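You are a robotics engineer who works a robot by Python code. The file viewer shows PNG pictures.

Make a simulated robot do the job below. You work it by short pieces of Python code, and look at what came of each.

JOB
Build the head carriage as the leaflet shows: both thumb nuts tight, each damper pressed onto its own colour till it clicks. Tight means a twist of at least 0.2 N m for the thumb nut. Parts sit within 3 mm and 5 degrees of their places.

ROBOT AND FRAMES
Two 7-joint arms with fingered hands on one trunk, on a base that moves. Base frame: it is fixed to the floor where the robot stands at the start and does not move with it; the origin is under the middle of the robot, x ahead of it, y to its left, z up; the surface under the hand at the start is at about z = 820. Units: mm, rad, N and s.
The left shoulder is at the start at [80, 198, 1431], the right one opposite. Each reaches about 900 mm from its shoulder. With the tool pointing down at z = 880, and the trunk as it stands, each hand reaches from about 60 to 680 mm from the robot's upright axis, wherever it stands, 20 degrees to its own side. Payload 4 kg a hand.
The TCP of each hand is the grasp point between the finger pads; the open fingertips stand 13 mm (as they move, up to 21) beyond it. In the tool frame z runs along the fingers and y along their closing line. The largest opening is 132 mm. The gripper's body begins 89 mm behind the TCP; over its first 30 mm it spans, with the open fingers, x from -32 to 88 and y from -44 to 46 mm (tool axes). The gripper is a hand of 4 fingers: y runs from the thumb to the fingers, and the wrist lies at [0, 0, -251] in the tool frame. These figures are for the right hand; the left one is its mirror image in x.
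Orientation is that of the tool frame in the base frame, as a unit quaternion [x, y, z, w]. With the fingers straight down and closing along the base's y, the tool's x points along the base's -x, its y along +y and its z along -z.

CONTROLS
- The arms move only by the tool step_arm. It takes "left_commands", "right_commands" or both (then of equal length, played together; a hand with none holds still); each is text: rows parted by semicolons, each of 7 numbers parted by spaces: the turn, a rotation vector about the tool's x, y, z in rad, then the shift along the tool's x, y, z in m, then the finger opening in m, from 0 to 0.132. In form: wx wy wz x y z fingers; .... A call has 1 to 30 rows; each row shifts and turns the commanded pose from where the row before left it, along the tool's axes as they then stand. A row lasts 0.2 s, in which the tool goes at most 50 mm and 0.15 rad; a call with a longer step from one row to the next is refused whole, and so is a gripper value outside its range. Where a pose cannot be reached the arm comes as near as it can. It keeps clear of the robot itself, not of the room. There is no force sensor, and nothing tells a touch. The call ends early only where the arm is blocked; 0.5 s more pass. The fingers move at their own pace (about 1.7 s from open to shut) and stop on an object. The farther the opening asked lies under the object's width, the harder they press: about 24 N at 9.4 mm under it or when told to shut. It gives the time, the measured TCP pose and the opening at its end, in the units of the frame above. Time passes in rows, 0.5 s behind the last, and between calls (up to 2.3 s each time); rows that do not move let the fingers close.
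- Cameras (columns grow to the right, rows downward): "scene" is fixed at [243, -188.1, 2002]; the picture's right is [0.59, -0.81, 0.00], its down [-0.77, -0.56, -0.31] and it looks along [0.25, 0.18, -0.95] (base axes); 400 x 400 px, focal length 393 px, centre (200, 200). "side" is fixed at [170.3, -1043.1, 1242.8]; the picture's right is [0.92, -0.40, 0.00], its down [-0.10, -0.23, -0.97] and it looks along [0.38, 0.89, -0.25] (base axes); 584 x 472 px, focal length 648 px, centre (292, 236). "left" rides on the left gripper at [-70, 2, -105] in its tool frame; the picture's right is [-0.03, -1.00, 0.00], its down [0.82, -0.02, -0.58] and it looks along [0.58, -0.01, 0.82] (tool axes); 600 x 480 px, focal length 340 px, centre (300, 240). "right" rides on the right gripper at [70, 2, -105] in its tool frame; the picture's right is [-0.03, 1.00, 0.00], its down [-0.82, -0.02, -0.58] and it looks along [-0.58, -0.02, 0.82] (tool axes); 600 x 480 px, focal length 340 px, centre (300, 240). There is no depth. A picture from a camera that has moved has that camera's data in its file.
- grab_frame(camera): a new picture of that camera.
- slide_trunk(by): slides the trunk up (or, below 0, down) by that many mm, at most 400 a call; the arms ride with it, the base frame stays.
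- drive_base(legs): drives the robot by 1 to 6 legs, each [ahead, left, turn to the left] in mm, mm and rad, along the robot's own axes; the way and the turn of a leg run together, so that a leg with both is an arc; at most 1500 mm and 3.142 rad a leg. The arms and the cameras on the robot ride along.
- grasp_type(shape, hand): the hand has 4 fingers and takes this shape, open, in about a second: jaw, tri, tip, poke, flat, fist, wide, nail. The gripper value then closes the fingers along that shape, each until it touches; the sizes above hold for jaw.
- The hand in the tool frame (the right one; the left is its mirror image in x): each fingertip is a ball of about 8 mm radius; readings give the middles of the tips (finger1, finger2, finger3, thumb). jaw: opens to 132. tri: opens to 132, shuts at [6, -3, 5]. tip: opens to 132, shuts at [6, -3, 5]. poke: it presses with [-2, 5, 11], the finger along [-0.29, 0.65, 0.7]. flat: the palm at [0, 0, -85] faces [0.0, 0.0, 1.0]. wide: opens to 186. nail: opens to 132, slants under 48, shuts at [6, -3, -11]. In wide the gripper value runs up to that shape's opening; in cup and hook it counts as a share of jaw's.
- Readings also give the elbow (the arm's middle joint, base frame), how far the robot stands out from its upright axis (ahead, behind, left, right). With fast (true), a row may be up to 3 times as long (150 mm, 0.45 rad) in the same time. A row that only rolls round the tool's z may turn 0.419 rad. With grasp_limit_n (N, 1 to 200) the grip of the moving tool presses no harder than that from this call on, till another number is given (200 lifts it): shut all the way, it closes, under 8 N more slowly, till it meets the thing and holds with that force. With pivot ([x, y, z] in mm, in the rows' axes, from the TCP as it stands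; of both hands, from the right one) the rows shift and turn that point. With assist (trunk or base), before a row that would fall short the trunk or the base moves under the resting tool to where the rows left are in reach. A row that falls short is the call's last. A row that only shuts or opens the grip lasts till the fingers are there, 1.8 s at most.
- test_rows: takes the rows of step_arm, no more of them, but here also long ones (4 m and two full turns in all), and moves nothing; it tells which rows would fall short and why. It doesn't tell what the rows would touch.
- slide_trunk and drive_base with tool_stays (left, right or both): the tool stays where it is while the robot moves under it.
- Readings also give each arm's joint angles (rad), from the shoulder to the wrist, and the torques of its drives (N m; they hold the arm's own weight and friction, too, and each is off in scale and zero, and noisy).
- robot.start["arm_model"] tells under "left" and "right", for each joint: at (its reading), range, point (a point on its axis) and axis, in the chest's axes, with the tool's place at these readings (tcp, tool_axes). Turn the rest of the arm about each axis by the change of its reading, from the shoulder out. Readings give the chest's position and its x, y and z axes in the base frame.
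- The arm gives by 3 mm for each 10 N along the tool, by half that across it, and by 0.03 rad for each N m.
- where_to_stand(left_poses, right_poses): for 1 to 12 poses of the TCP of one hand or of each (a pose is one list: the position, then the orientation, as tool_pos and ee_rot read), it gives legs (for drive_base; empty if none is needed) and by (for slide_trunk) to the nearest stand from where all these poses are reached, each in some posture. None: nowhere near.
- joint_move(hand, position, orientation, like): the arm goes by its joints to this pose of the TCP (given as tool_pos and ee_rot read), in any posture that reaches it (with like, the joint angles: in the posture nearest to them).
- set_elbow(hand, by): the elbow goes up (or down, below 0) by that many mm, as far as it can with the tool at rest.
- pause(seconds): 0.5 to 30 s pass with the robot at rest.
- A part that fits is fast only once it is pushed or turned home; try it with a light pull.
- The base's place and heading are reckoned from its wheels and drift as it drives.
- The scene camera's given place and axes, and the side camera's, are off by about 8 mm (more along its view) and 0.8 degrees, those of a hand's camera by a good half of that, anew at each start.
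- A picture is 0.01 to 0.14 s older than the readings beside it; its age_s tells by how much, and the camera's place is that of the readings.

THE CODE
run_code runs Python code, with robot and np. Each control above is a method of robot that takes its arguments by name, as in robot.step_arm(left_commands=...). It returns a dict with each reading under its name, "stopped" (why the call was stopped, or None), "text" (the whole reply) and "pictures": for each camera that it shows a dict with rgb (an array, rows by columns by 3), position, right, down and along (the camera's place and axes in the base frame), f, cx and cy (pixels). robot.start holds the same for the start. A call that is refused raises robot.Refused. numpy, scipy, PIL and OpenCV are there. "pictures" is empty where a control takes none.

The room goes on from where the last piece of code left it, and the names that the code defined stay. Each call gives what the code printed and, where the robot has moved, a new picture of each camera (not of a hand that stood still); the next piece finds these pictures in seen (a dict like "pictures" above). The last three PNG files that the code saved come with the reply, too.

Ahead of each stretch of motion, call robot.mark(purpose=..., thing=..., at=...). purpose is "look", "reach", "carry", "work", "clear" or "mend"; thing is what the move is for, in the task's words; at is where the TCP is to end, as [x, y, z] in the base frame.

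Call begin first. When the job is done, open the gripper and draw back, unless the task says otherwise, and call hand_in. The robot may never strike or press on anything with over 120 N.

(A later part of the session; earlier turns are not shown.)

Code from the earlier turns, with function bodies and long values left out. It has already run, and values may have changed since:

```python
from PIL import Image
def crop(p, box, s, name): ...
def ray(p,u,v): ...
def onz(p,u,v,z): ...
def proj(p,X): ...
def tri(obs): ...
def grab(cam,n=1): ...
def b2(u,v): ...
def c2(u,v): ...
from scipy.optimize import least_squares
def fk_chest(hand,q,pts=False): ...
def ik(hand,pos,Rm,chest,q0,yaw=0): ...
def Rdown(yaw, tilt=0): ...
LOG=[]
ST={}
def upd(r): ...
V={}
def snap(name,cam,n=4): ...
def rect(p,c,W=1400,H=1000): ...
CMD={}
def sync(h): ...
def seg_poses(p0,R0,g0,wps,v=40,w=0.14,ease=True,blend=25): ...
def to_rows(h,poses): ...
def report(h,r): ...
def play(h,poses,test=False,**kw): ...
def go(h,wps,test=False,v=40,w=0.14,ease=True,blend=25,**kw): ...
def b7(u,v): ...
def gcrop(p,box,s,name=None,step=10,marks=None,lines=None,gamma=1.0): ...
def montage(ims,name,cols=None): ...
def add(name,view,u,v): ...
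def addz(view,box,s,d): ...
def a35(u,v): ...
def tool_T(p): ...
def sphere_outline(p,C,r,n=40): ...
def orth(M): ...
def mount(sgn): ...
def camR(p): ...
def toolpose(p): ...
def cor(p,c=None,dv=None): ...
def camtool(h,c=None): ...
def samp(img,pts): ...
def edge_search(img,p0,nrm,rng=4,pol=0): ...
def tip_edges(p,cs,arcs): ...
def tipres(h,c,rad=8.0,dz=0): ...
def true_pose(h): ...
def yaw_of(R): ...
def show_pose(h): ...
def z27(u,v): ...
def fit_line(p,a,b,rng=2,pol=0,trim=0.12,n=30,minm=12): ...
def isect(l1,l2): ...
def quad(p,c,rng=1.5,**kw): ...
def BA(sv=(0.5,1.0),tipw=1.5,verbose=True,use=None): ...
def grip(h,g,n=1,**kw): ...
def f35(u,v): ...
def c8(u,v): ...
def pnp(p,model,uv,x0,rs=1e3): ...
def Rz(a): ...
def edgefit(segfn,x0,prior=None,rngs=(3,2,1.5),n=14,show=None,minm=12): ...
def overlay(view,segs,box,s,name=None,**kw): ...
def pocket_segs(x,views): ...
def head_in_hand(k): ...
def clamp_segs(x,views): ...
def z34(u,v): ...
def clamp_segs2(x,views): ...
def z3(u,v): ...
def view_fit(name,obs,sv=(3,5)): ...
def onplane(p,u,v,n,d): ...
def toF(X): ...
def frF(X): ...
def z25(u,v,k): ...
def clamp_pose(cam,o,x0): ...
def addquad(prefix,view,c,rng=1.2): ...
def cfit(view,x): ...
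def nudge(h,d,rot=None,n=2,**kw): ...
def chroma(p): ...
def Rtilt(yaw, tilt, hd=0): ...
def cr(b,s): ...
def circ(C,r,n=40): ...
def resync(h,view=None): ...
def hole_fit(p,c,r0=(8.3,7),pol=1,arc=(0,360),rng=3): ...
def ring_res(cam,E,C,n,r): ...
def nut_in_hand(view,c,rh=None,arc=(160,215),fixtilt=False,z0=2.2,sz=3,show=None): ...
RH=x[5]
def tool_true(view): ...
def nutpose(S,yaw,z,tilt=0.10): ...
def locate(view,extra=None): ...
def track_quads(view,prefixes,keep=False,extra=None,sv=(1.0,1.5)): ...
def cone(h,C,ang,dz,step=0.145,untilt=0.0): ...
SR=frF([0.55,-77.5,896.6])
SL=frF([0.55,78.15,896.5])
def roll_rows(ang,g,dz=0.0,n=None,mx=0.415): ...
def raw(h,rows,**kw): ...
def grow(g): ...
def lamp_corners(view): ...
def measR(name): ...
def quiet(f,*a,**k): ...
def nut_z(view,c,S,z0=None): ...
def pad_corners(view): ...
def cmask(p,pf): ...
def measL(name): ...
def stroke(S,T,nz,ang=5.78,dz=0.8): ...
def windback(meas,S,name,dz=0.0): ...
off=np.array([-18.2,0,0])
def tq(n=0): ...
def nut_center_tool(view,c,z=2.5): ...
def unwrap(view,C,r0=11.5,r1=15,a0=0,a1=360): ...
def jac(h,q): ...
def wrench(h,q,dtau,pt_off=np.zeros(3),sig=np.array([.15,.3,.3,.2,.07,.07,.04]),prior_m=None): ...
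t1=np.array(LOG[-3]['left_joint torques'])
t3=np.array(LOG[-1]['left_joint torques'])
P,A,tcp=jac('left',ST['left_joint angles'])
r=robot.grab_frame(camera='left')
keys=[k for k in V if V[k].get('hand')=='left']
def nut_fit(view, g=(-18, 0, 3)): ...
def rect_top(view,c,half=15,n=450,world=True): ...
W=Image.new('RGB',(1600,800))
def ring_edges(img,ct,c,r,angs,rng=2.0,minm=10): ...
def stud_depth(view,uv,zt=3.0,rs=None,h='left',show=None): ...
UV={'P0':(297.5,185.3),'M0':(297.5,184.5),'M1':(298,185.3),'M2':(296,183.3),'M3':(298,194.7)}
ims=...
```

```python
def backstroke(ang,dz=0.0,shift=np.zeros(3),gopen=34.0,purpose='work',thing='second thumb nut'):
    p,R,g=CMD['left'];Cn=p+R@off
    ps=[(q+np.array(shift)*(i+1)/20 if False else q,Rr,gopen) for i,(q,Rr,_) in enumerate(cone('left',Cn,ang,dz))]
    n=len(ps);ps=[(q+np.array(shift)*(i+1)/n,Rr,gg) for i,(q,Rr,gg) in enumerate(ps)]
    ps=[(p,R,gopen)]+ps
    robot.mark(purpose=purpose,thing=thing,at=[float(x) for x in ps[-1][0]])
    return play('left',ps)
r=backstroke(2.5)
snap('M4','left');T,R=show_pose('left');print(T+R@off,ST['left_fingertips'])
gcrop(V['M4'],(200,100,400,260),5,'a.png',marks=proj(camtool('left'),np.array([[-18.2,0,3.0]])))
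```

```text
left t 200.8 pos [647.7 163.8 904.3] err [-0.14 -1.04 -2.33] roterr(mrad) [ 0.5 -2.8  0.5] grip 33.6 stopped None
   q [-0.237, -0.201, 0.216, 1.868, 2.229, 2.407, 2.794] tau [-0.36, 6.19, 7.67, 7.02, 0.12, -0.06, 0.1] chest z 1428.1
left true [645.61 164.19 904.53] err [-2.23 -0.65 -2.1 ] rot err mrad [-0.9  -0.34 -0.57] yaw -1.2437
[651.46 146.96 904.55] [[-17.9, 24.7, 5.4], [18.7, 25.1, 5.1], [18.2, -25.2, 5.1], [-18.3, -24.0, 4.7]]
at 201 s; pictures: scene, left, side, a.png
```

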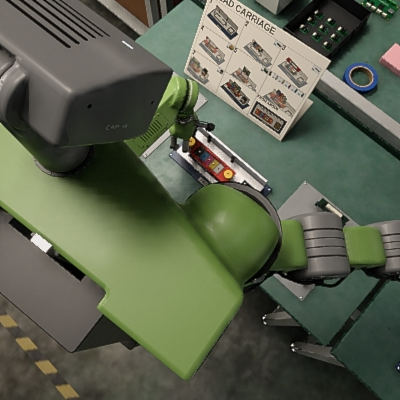

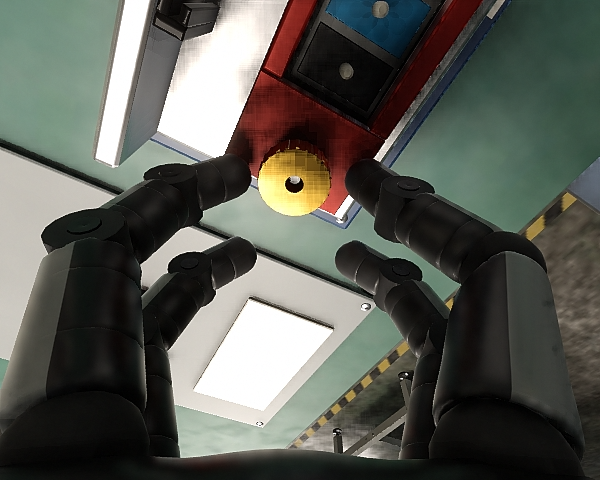

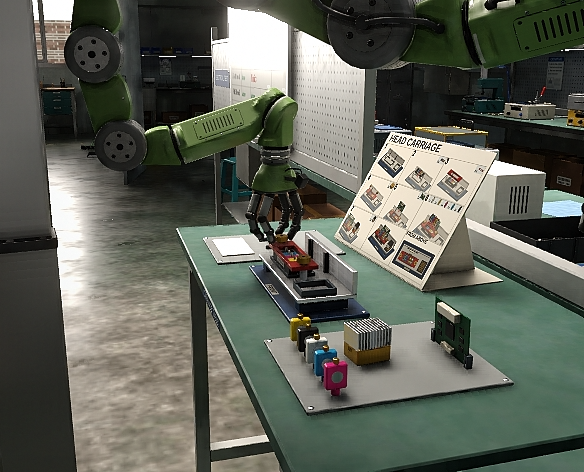

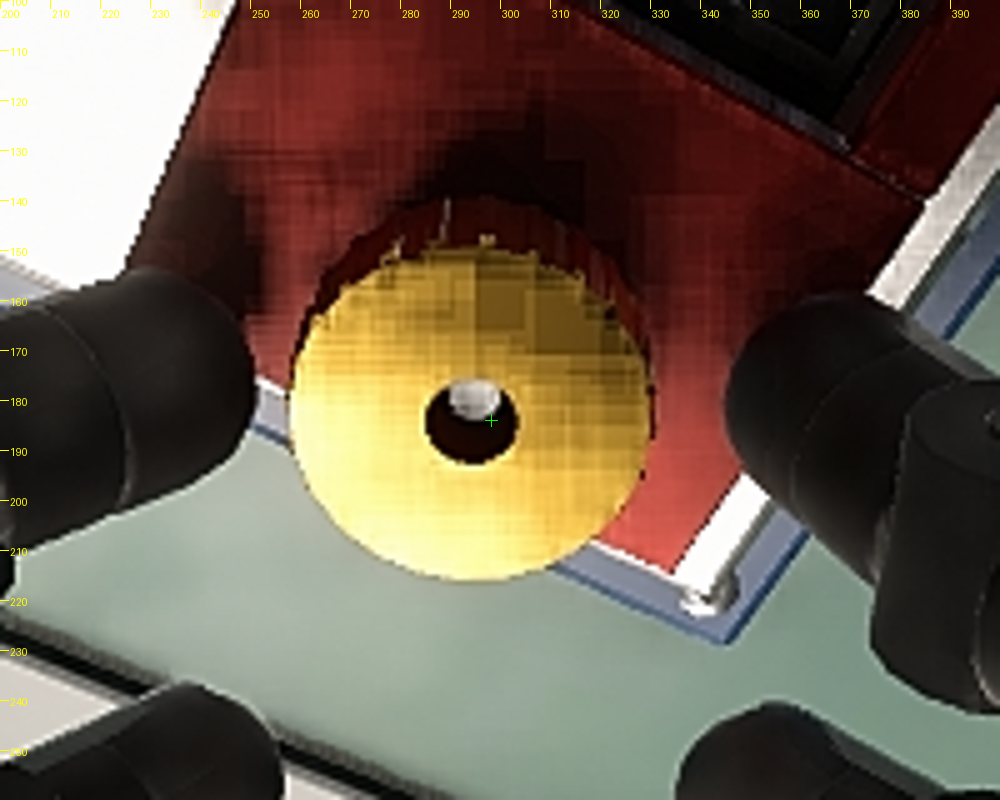

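```python
UV['M4']=(294.3,184.3)
ims=[stud_depth(k,UV[k],rs=2.0) for k in('P0','M2','M4')]
montage([gcrop(V[k],(int(UV[k][0])-45,int(UV[k][1])-52,int(UV[k][0])+45,int(UV[k][1])+18),6,step=0,gamma=0.6) for k in('P0','M2','M4')],'a.png')
montage([gcrop(V[k],(int(UV[k][0])-14,int(UV[k][1])-14,int(UV[k][0])+14,int(UV[k][1])+14),16,step=0) for k in('P0','M2','M4')],'b.png')
for k in('P0','M2','M4'):
    try:
        o=track_quads(k,['h3_cy'])
    except Exception as e: print(e)
    print(k,V[k].get('dv'));nut_z(k,None,SL,901.3)
```

```text
P0 c [-17.46   0.31   3.  ] rh 3.37 depth 5.33 rs 2.00 45 25
M2 c [-18.28   0.9    3.  ] rh 3.31 depth 4.93 rs 2.00 45 25
M4 c [-17.97   1.45   3.  ] rh 3.37 depth 4.56 rs 2.00 45 25
operands could not be broadcast together with shapes (0,) (2,) 
P0 None
P0 nut top z 904.27 31 yaw -1.247
M2 dv [-0.96  1.27 -1.95  0.27  0.15 -0.27] res [-4.8 -3.3 18.3  7.3 -0.4  0.   0.4 -0. ]
M2 [-0.96  1.27 -1.95  0.27  0.15 -0.27]
M2 nut top z 900.49 31 yaw -1.244
M4 dv [-0.91 -0.19 -3.31 -0.02  0.14 -0.22] res [-6.1 -5.4 20.3 18.1 -0.3  0.   0.4 -0.1]
M4 [-0.91 -0.19 -3.31 -0.02  0.14 -0.22]
M4 nut top z 900.69 31 yaw -1.244
at 201 s; pictures: a.png, b.png
```

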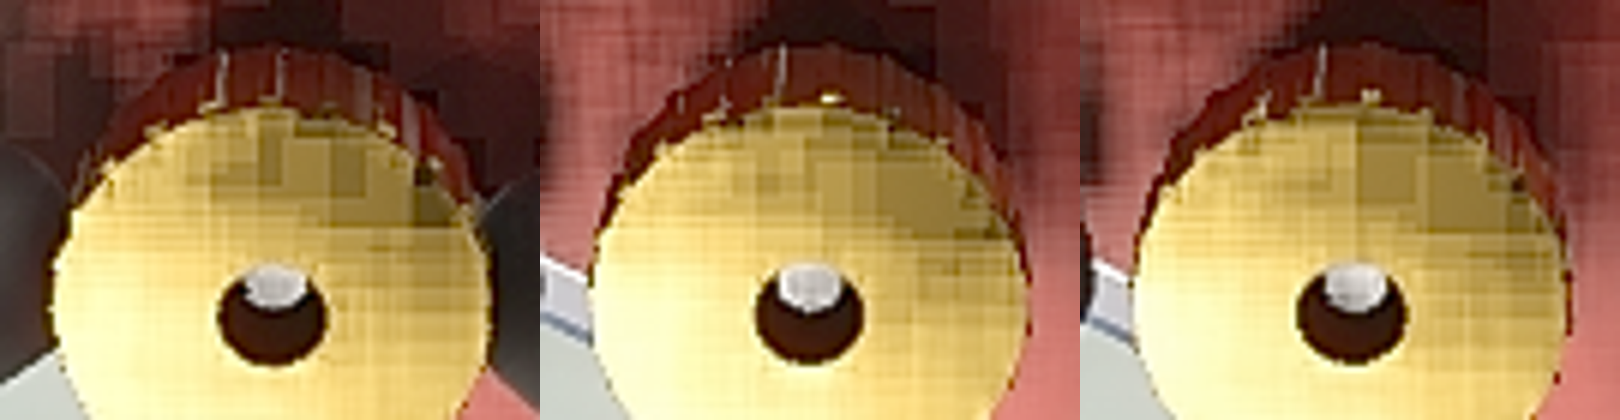

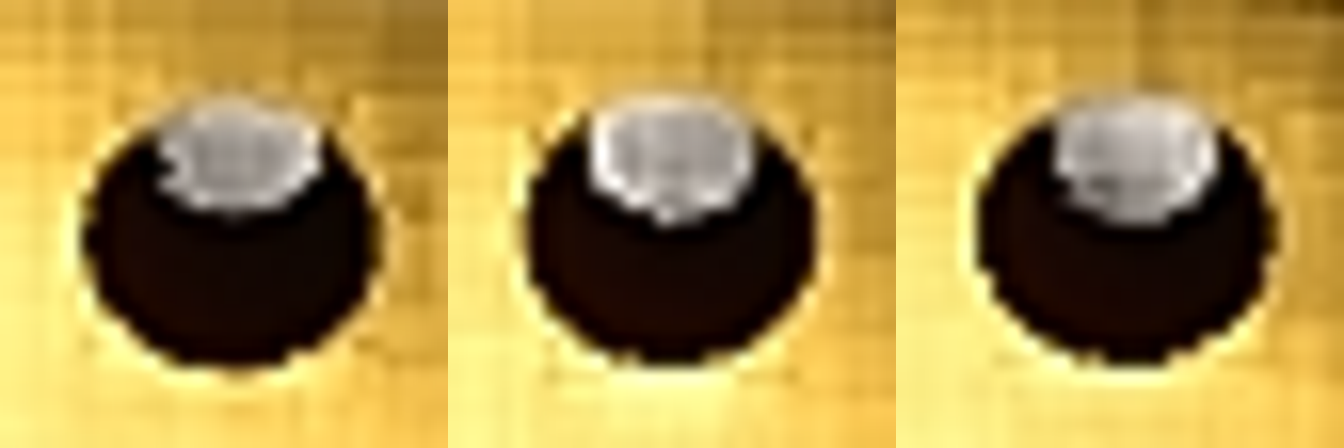

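```python
def tighten(dxy,ang,dz=-0.2,z=0.0,wait=4,thing='second thumb nut'):
    p,R,g=CMD['left']
    p1=p+R@np.array([dxy[0],dxy[1],0])+[0,0,z]
    sv=list(CMD['left']);CMD['left']=[p1,R,0.0]
    ps=cone('left',p1+R@off,-ang,dz);CMD['left']=sv
    ps=[(p1,R,g),(p1,R,0.0)]+[(p1,R,0.0)]*wait+ps
    robot.mark(purpose='work',thing=thing,at=[float(x) for x in ps[-1][0]])
    return play('left',ps)
r=tighten((0,1.0),2.5,z=-0.3)
snap('M5','left');T,R=show_pose('left');print(T+R@off,ST['left_fingertips'])
t3=np.array(ST['left_joint torques'])
print(wrench('left',ST['left_joint angles'],t3-t1,np.array([SL[0]-T[0],SL[1]-T[1],-5]),prior_m=0.05))
montage([gcrop(V[v],(230,120,370,240),5,step=0) for v in('M3','M5')],'a.png')
```

```text
left t 206.7 pos [655.8 138.4 902. ] err [-13.84   0.76  -4.13] roterr(mrad) [-2.8 11.3 13.1] grip 0.1 stopped None
   q [-0.302, -0.258, 0.463, 1.627, 2.281, 2.34, 0.419] tau [0.47, 19.63, 17.13, 10.93, -0.65, -4.43, -0.32] chest z 1427.8
left true [654.85 137.75 902.4 ] err [-14.79   0.11  -3.73] rot err mrad [-5.26 13.76 12.62] yaw 2.5527
[639.72 147.86 902.55] [[-17.7, 8.1, 3.1], [18.4, 1.9, 5.0], [17.9, -6.5, 4.7], [-21.2, 3.1, -0.9]]
(array([25.63, -4.68, -6.9 ,  0.02, -0.01, -0.11]), array([0.51, 0.36, 0.71, 0.05, 0.05, 0.04]))
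at 207 s; pictures: scene, right, left, side, a.png
```

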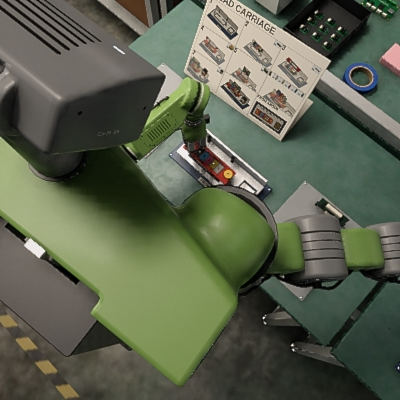

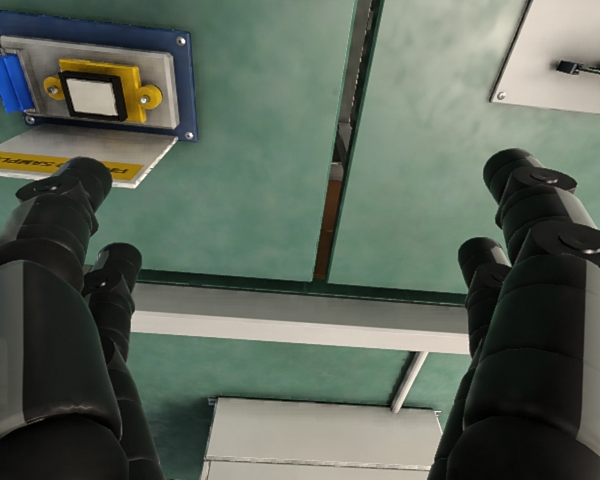

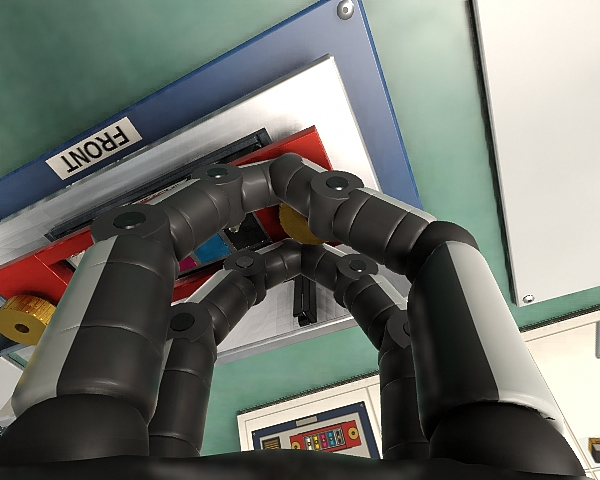

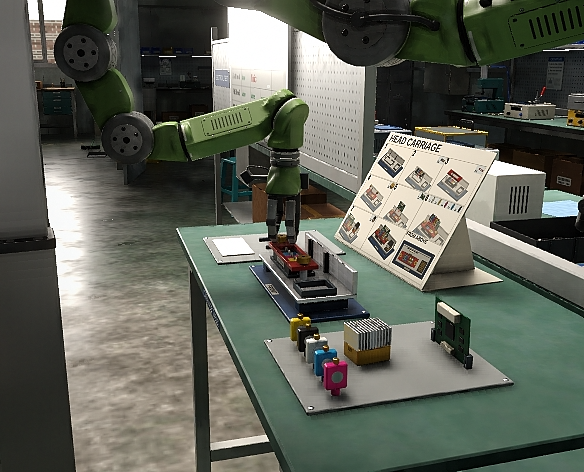

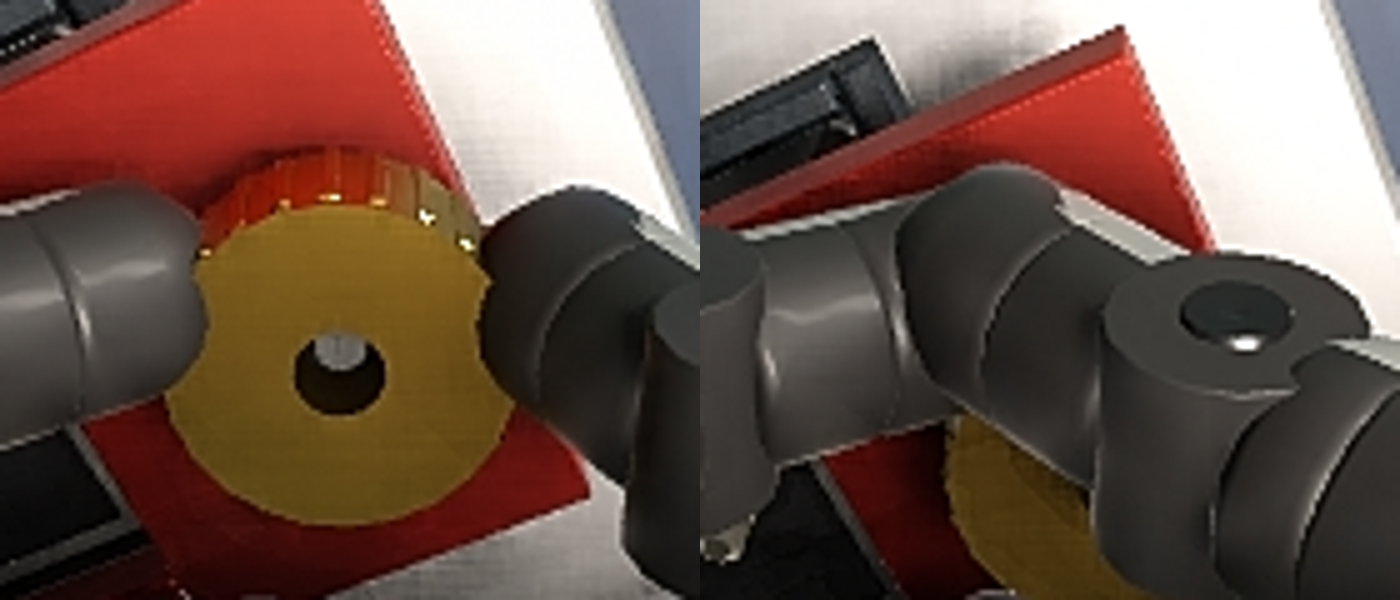

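```python
for L in LOG[-6:]:
    print(L.get('clock'),L.get('robot x, y, heading'),L.get('chest position'),L.get('chest axes'),L.get('right_tool_pos'),L.get('left_tool_pos'))
print(CMD['left'][0])
for k in('M1','M3','M5'):
    print(k,fk_chest('left',V[k]['q'])[0])
```

```text
181.6 [261.2, 44.3, -0.003] [268.9, 39.7, 1428.4] [[1.0, -0.0025, -0.0024], [0.0025, 1.0, 0.0015], [0.0024, -0.0015, 1.0]] [745.8, -629.6, 1082.8] [668.9, 157.6, 904.1]
184.0 [261.2, 44.3, -0.003] [268.8, 39.5, 1428.5] [[1.0, -0.0025, -0.0024], [0.0025, 1.0, 0.0017], [0.0024, -0.0017, 1.0]] [745.7, -629.7, 1082.7] [670.1, 136.9, 902.3]
189.3 [261.2, 44.3, -0.003] [268.2, 39.5, 1428.4] [[1.0, -0.0025, -0.002], [0.0025, 1.0, 0.0017], [0.002, -0.0017, 1.0]] [745.5, -629.7, 1082.7] [647.8, 164.3, 904.5]
194.9 [261.1, 44.4, -0.003] [267.5, 39.2, 1428.2] [[1.0, -0.0022, -0.0011], [0.0022, 1.0, 0.0006], [0.0011, -0.0006, 1.0]] [742.4, -627.9, 1083.1] [665.9, 137.7, 903.0]
200.8 [261.2, 44.3, -0.003] [268.5, 39.0, 1428.1] [[1.0, -0.0025, -0.002], [0.0025, 1.0, 0.0017], [0.002, -0.0017, 1.0]] [744.2, -629.3, 1082.2] [647.7, 163.8, 904.3]
206.7 [261.2, 44.4, -0.003] [261.1, 40.1, 1427.8] [[1.0, -0.0022, 0.003], [0.0022, 1.0, 0.0008], [-0.003, -0.0008, 1.0]] [739.5, -626.9, 1086.3] [655.8, 138.4, 902.0]
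[669.64 137.64 906.13]
M1 [ 398.71   99.41 -522.42]
M3 [ 397.43  100.83 -523.55]
M5 [ 390.2   100.13 -526.07]
at 207 s; pictures: none, as the robot has not moved
```

```python
p,R,g=CMD['left'];Cn=p+R@off
d=np.array([-12.5,1.5,0.5])
sv=list(CMD['left']);CMD['left']=[p,R,34.0]
cs=cone('left',Cn,1.2,0.0);CMD['left']=sv
n=len(cs);wv=np.clip(1-(np.arange(n)+1)/4,0,1)
ps=[(p+d*0.5,R,0.0),(p+d,R,0.0),(p+d,R,0.0),(p+d,R,36.0)]+[(q+d*w+np.array([-0.6,-0.3,0.3]),Rr,36.0) for (q,Rr,_),w in zip(cs,wv)]
robot.mark(purpose='mend',thing='second thumb nut',at=[float(x) for x in ps[-1][0]])
r=play('left',ps)
snap('M6','left');T,R=show_pose('left');print(T+R@off,ST['left_fingertips'],ST['chest position'])
gcrop(V['M6'],(200,100,400,260),5,'a.png',marks=proj(camtool('left'),np.array([[-18.2,0,3.0]])))
```

```text
left t 211.2 pos [667.3 156.8 903.8] err [-1.78 -1.09 -2.63] roterr(mrad) [ 4.4 -0.7 -1.8] grip 35.5 stopped None
   q [-0.246, -0.197, 0.339, 1.723, 2.251, 2.367, 1.529] tau [0.15, 7.0, 8.39, 6.78, 0.05, 0.04, 0.08] chest z 1428.0
left true [666.01 157.73 902.49] err [-3.06 -0.15 -3.94] rot err mrad [ 4.82 -1.62 -1.14] yaw -2.5443
[650.97 147.5  902.42] [[-17.5, 25.9, 5.2], [18.8, 25.9, 4.8], [18.4, -25.5, 4.4], [-17.9, -26.3, 5.0]] [269.4, 38.4, 1428.0]
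at 211 s; pictures: scene, right, left, side, a.png
```

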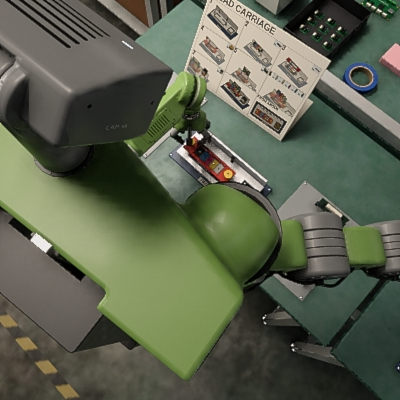

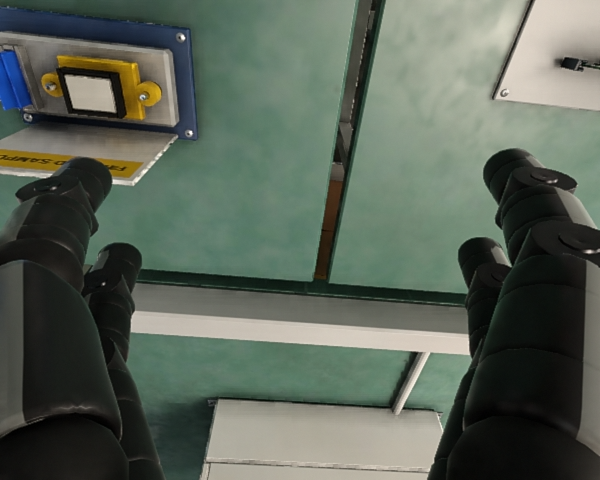

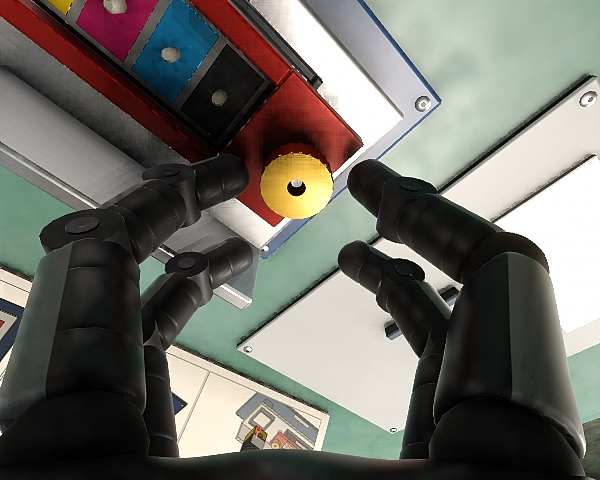

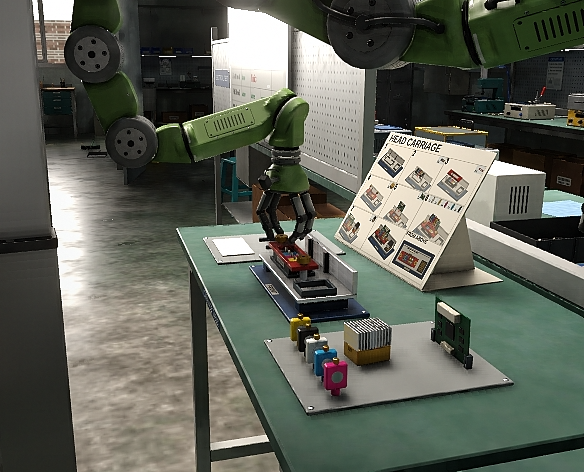

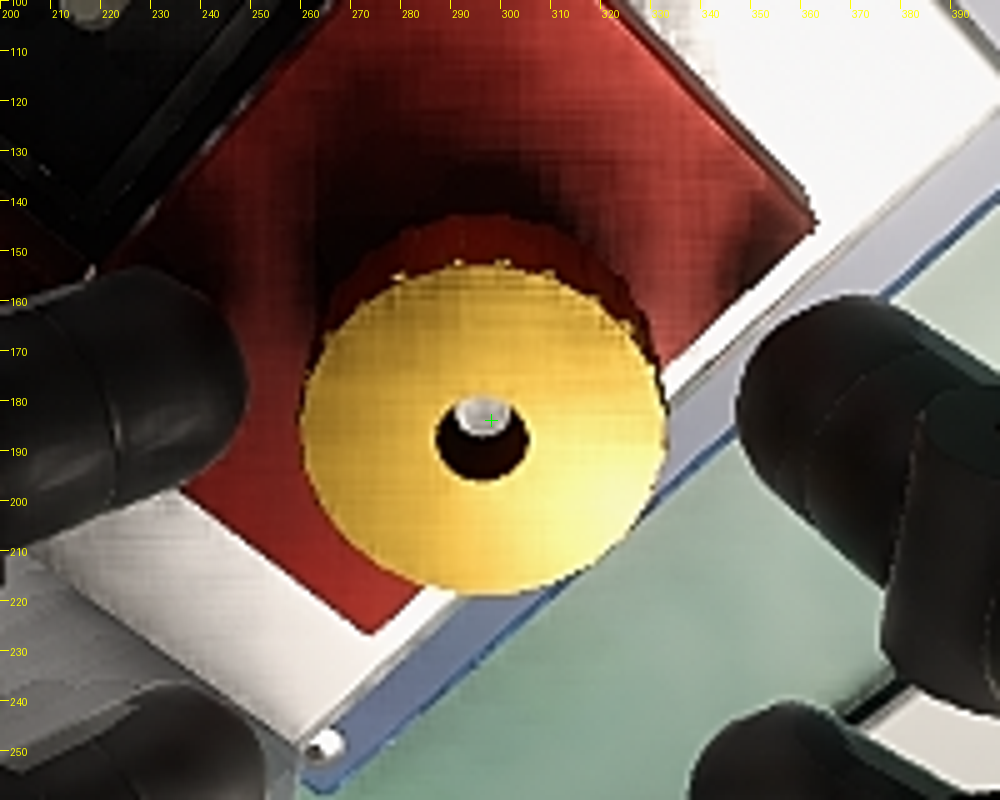

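```python
UV['M6']=(296.4,187.6)
for zt in (2.0,3.0): im=stud_depth('M6',UV['M6'],zt=zt,rs=2.0)
def nut_outer(view,c,angs=np.linspace(-150,150,61),h='left'):
    ct=camtool(h);img=V[view]['rgb'].astype(float);c=np.array(c,float);ez=np.array([0,0,1.])
    for rng in(2.5,1.2):
        E=ring_edges(img,ct,c,13,angs,rng,20)
        c=least_squares(lambda x:ring_res(ct,E,x,ez,13.0)/0.08,c,loss='cauchy').x
    return c
for k in('P0','M2','M4','M6'): print(k,nut_outer(k,[-17.5,0.5,3],np.linspace(-100,100,41)))
print(np.mean([L['left_fingertips'] for L in LOG[-9:]],0))
```

```text
M6 c [-17.12   0.66   2.  ] rh 3.34 depth 4.51 rs 2.00 45 25
M6 c [-16.62   0.66   3.  ] rh 3.37 depth 4.51 rs 2.00 45 25
P0 [-17.96   0.36   1.79]
M2 [-18.36   0.91   2.8 ]
M4 [-17.82   1.5    2.91]
M6 [-16.95   0.64   2.05]
[[-17.81  19.22   4.87]
 [ 18.39  13.37   4.44]
 [ 17.99 -13.51   4.78]
 [-18.66 -17.9    3.86]]
at 211 s; pictures: none, as the robot has not moved
```

```python
t0=np.array(ST['left_joint torques'])
r=tighten((1.15,0.4),0.28,dz=0,z=-0.3,wait=5)
snap('M7','left');T,R=show_pose('left');print(T+R@off,ST['left_fingertips'])
t3=np.array(ST['left_joint torques'])
print(wrench('left',ST['left_joint angles'],t3-t0,np.array([SL[0]-T[0],SL[1]-T[1],-5]),prior_m=0.05))
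montage([gcrop(V[v],(230,120,370,240),5,step=0) for v in('M6','M7')],'a.png')
```

```text
left t 214.3 pos [671.5 152.7 902.9] err [-1.   -0.95 -3.23] roterr(mrad) [3.6 2.6 8.9] grip 12.9 stopped None
   q [-0.253, -0.195, 0.365, 1.688, 2.257, 2.36, 1.271] tau [-1.04, 7.82, 9.13, 7.06, 0.59, 0.28, -0.35] chest z 1428.0
left true [671.52 153.56 902.86] err [-0.98 -0.09 -3.27] rot err mrad [3.8  0.55 9.15] yaw -2.8140
[654.28 147.7  902.84] [[-18.2, 18.1, 5.3], [17.7, 4.7, 3.6], [17.8, -4.8, 3.7], [-20.3, -16.0, 4.6]]
(array([-0.79, -1.8 ,  2.09,  0.02,  0.01, -0.45]), array([0.5 , 0.35, 0.7 , 0.05, 0.05, 0.04]))
at 214 s; pictures: scene, left, side, a.png
```

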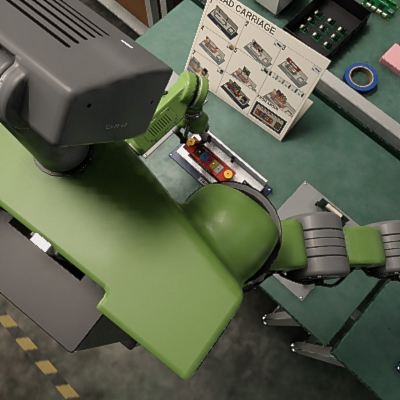

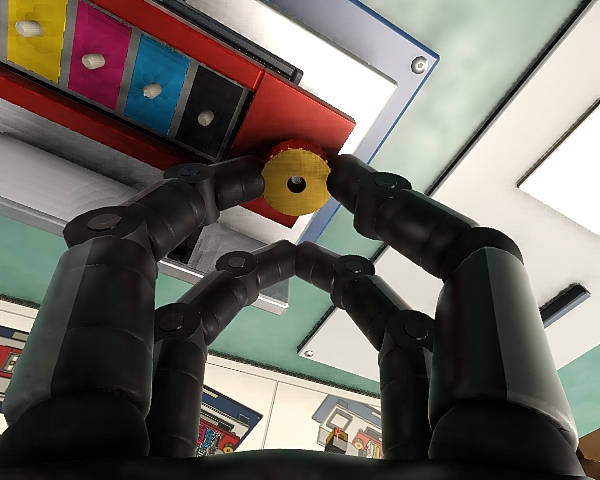

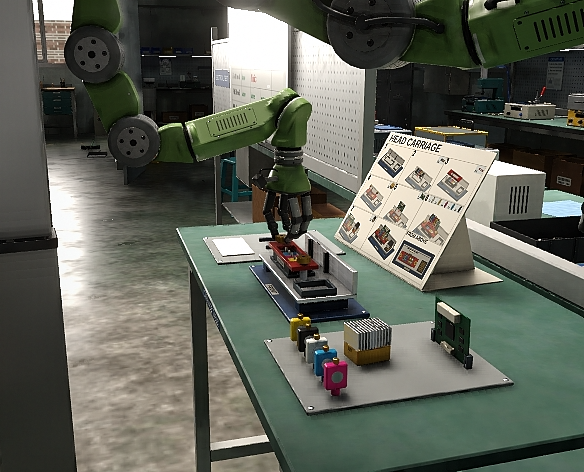

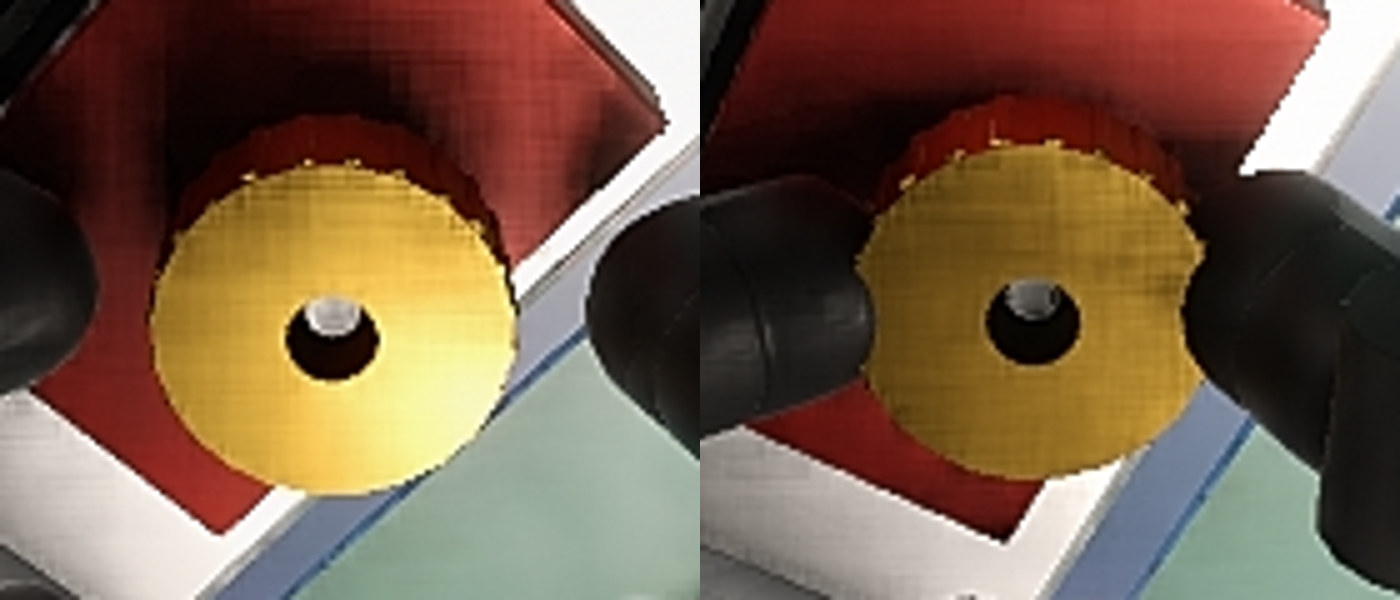

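```python
p,R,g=CMD['left']
errL=np.array([-1.8,-0.5,-3.2])
R2=Rdown(3.40);tg=np.array([SR[0],SR[1],904.5])-R2@off-errL
ps=[(p,R,40.0)]+seg_poses(p,R,40.0,[(p+[0,0,26],R,40.0),(tg+[0,0,24],R2,40.0),(tg,R2,40.0,14)],30,0.14)
robot.mark(purpose='reach',thing='first thumb nut',at=[float(x) for x in tg+errL])
play('left',ps,test=True)
for q in ps: print(q[0].round(1))
```

```text
every row is in reach
left fingertips at the last pose, as now bent (base frame): [[639.0, -25.0, 900.0], [671.0, -3.0, 901.0], [668.0, 6.0, 901.0], [629.0, 7.0, 900.0]]
11 rows
[672.5 153.7 906.1]
[672.5 153.7 915.3]
[671.1 142.1 928.9]
[668.1 117.8 932. ]
[664.8  90.4 932. ]
[661.4  63.  931.9]
[658.1  35.6 931.8]
[655.   10.7 930.6]
[653.5  -1.4 923.4]
[653.4  -2.3 912. ]
[653.4  -2.3 907.7]
at 214 s; pictures: scene, side
```

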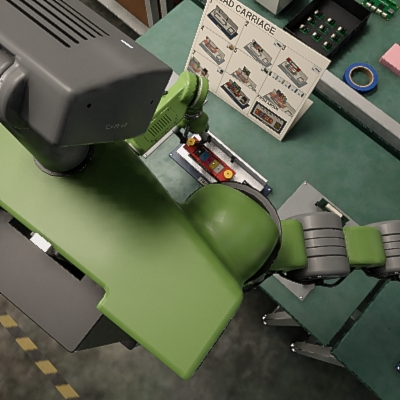

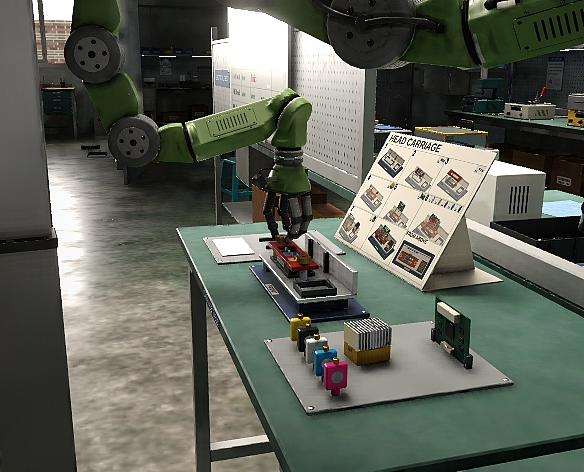

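```python
ps=[(p,R,40.0)]+seg_poses(p,R,40.0,[(p+[0,0,34],R,40.0,20),(tg+[0,0,32],R2,40.0),(tg,R2,40.0,12)],30,0.14)
r=play('left',ps)
snap('M8','left');T,R=show_pose('left');print(T+R@off,ST['left_fingertips'],ST['chest position'])
gcrop(V['M8'],(200,100,400,260),5,'a.png',marks=proj(camtool('left'),np.array([[-18.2,0,3.0]])))
```

```text
left t 218.4 pos [652.4  -3.2 904.4] err [-1.01 -0.87 -3.3 ] roterr(mrad) [ 3.7  2.5 -1.8] grip 41.1 stopped None
   q [-0.667, 0.009, 0.278, 1.56, 2.272, 2.34, 1.628] tau [0.62, 10.26, 9.22, 7.35, 0.14, -0.07, 0.1] chest z 1427.7
left true [652.63  -2.92 905.61] err [-0.79 -0.59 -2.09] rot err mrad [ 3.68  0.89 -1.19] yaw -2.8844
[635.03  -7.55 905.61] [[-17.2, 27.6, 4.4], [17.9, 28.1, 4.8], [17.1, -27.7, 5.4], [-17.9, -28.3, 4.8]] [270.0, 37.7, 1427.7]
at 218 s; pictures: scene, left, side, a.png
```

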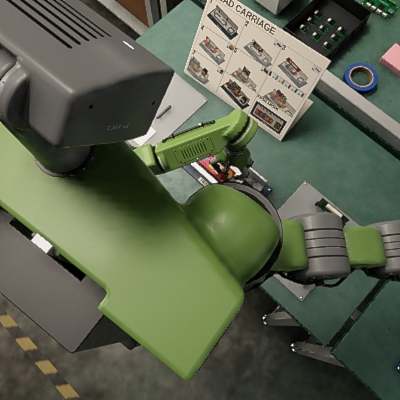

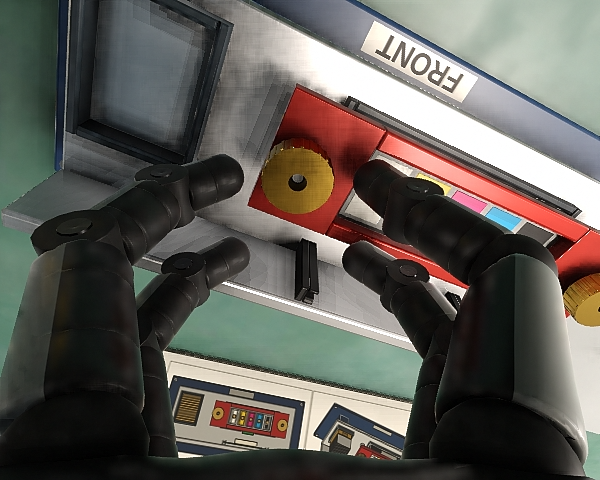

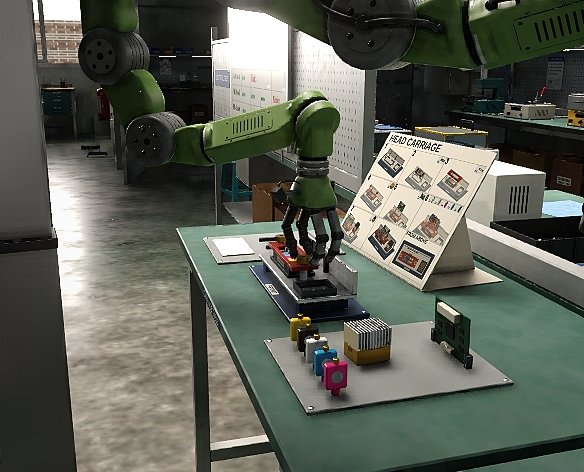

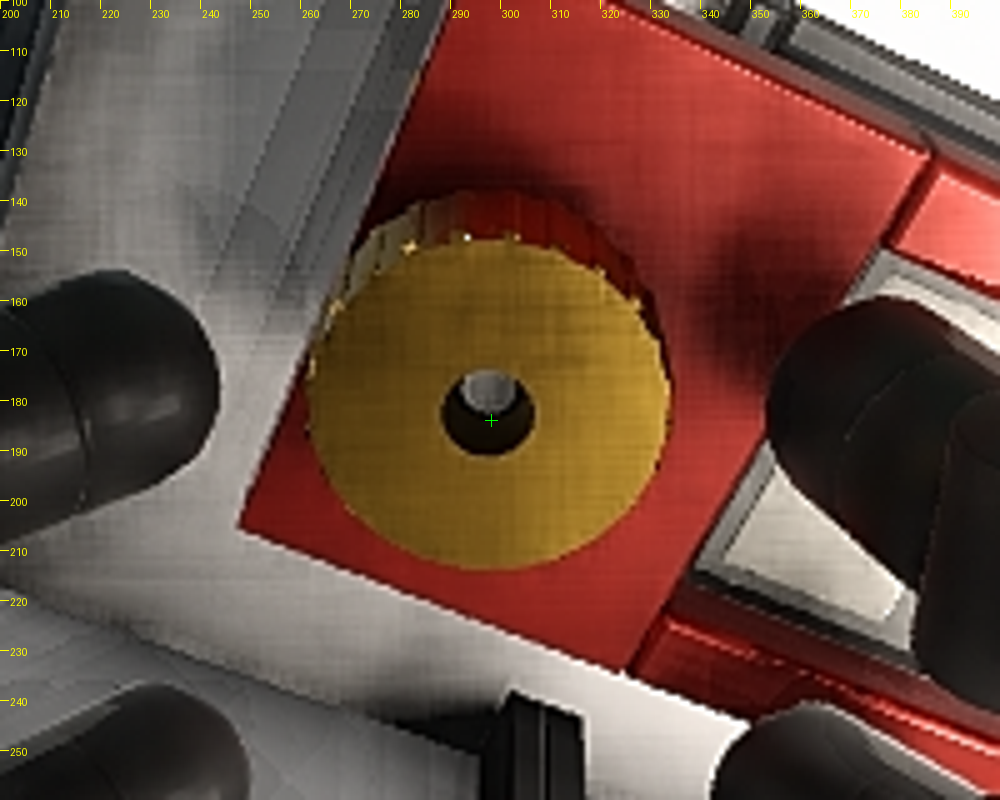

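```python
UV['M8']=(297.6,182.7)
im=stud_depth('M8',UV['M8'],zt=3,rs=2.0)
print(nut_outer('M8',[-18.5,0.3,3],np.linspace(-100,100,41)))
gcrop(V['M8'],(260,220,360,320),9,'a.png',gamma=0.5)
```

```text
M8 c [-18.66   0.27   3.  ] rh 3.36 depth 4.36 rs 2.00 45 25
[-18.66   0.29   3.  ]
at 218 s; pictures: a.png
```

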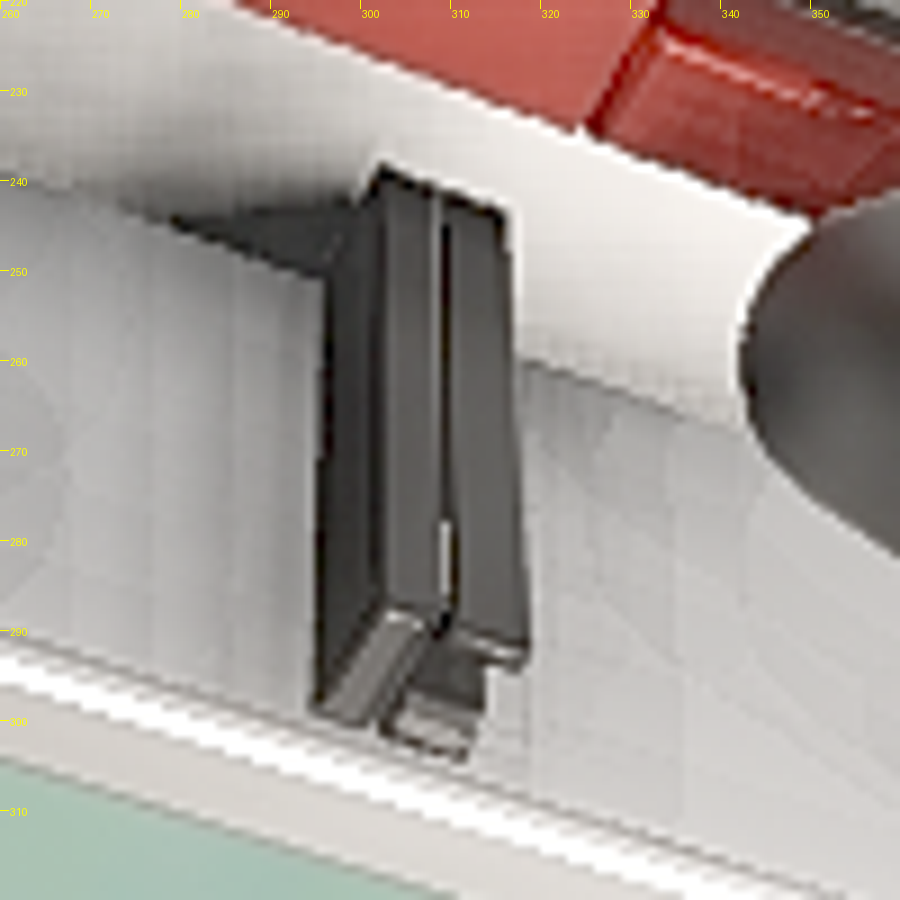

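```python
t0=np.array(ST['left_joint torques'])
r=tighten((-0.6,0.1),0.40,dz=0,z=-1.0,wait=5,thing='first thumb nut')
snap('M9','left');T,R=show_pose('left');print(T+R@off,ST['left_fingertips'])
t3=np.array(ST['left_joint torques'])
print(wrench('left',ST['left_joint angles'],t3-t0,np.array([SR[0]-T[0],SR[1]-T[1],-5]),prior_m=0.05))
montage([gcrop(V[v],(230,120,370,240),5,step=0) for v in('M8','M9')],'a.png')
```

```text
left t 221.7 pos [651.4 -10.8 902.8] err [-1.88 -1.   -3.9 ] roterr(mrad) [ 3.8 -2.3  3.5] grip 12.9 stopped None
   q [-0.682, 0.005, 0.305, 1.524, 2.286, 2.316, 1.264] tau [-0.86, 10.09, 9.79, 7.49, 0.22, -0.04, -0.18] chest z 1427.7
left true [651.22 -10.82 903.83] err [-2.06 -1.02 -2.87] rot err mrad [ 3.76 -2.25  2.21] yaw 3.0022
[633.2   -8.29 903.8 ] [[-17.9, 16.7, 4.4], [17.3, 3.8, 4.5], [18.3, -6.2, 4.5], [-18.9, -17.8, 4.1]]
(array([-1.03, -0.85,  0.7 ,  0.08, -0.07, -0.33]), array([0.39, 0.46, 0.66, 0.05, 0.05, 0.04]))
at 222 s; pictures: scene, left, side, a.png
```

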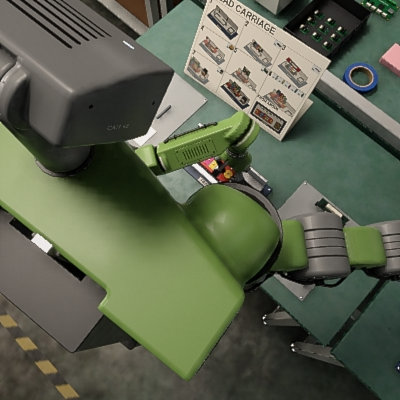

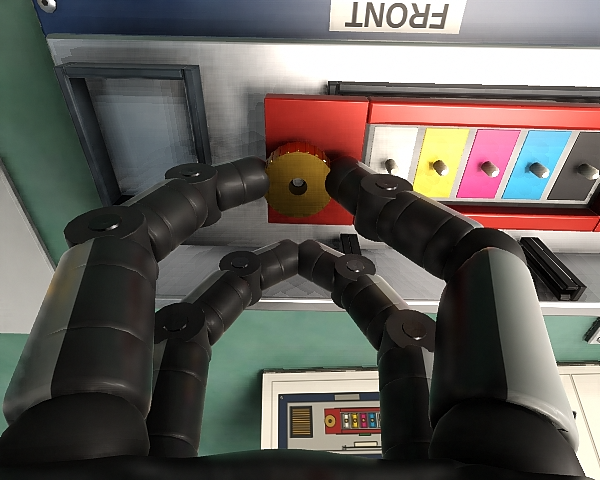

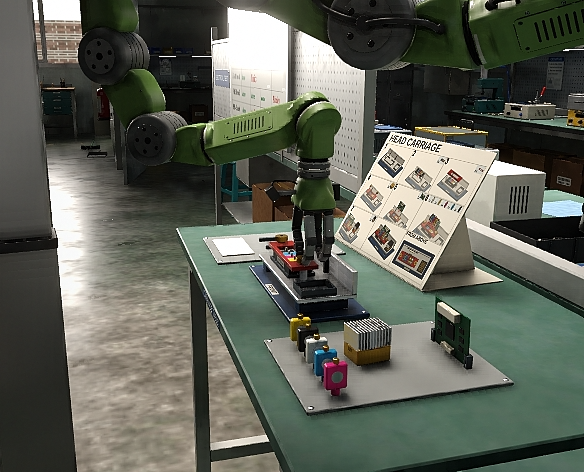

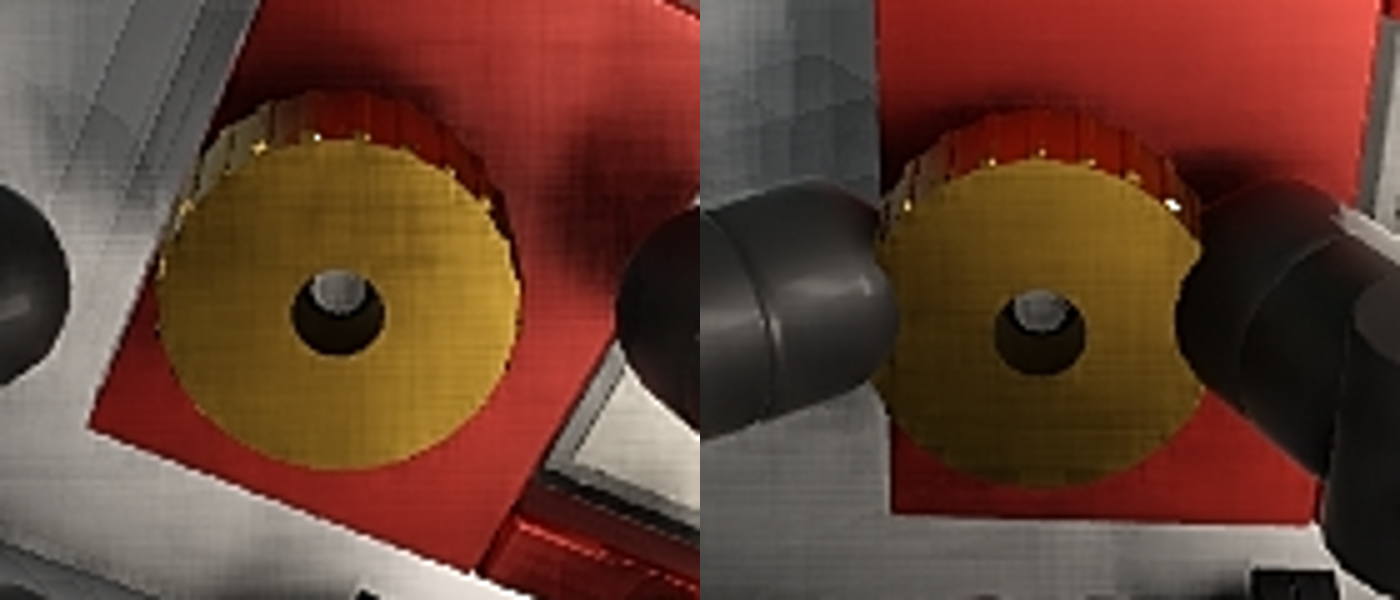

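```python
p,R,g=CMD['left']
ps=cone('left',p+R@off,-0.25,0.0)
ps=[(q+R@np.array([0.4,0,0]),Rr,gg) for q,Rr,gg in ps]
robot.mark(purpose='work',thing='first thumb nut',at=[float(x) for x in ps[-1][0]+errL])
r=play('left',ps)
snap('M10','left');T,R=show_pose('left');print(T+R@off,ST['left_fingertips'])
t3=np.array(ST['left_joint torques'])
print(wrench('left',ST['left_joint angles'],t3-t0,np.array([SR[0]-T[0],SR[1]-T[1],-5]),prior_m=0.05))
montage([gcrop(V[v],(230,120,370,240),5,step=0) for v in('M9','M10')],'a.png')
```

```text
left t 222.7 pos [646.8 -12.6 902.4] err [-5.68  1.64 -4.3 ] roterr(mrad) [3.1 5.5 3.1] grip 13.0 stopped None
   q [-0.693, 0.0, 0.325, 1.501, 2.295, 2.311, 1.03] tau [0.45, 14.44, 12.23, 8.38, -0.47, -1.74, 0.01] chest z 1428.0
left true [646.44 -12.43 902.46] err [-6.04  1.81 -4.24] rot err mrad [0.53 3.55 3.03] yaw 2.7530
[629.6   -5.54 902.52] [[-17.6, 16.1, 3.5], [17.3, 3.8, 4.5], [18.3, -6.2, 4.5], [-19.0, -15.9, 4.0]]
(array([ 7.9 , -4.89, -2.06,  0.08, -0.05, -0.13]), array([0.39, 0.47, 0.66, 0.05, 0.05, 0.04]))
at 223 s; pictures: scene, left, side, a.png
```

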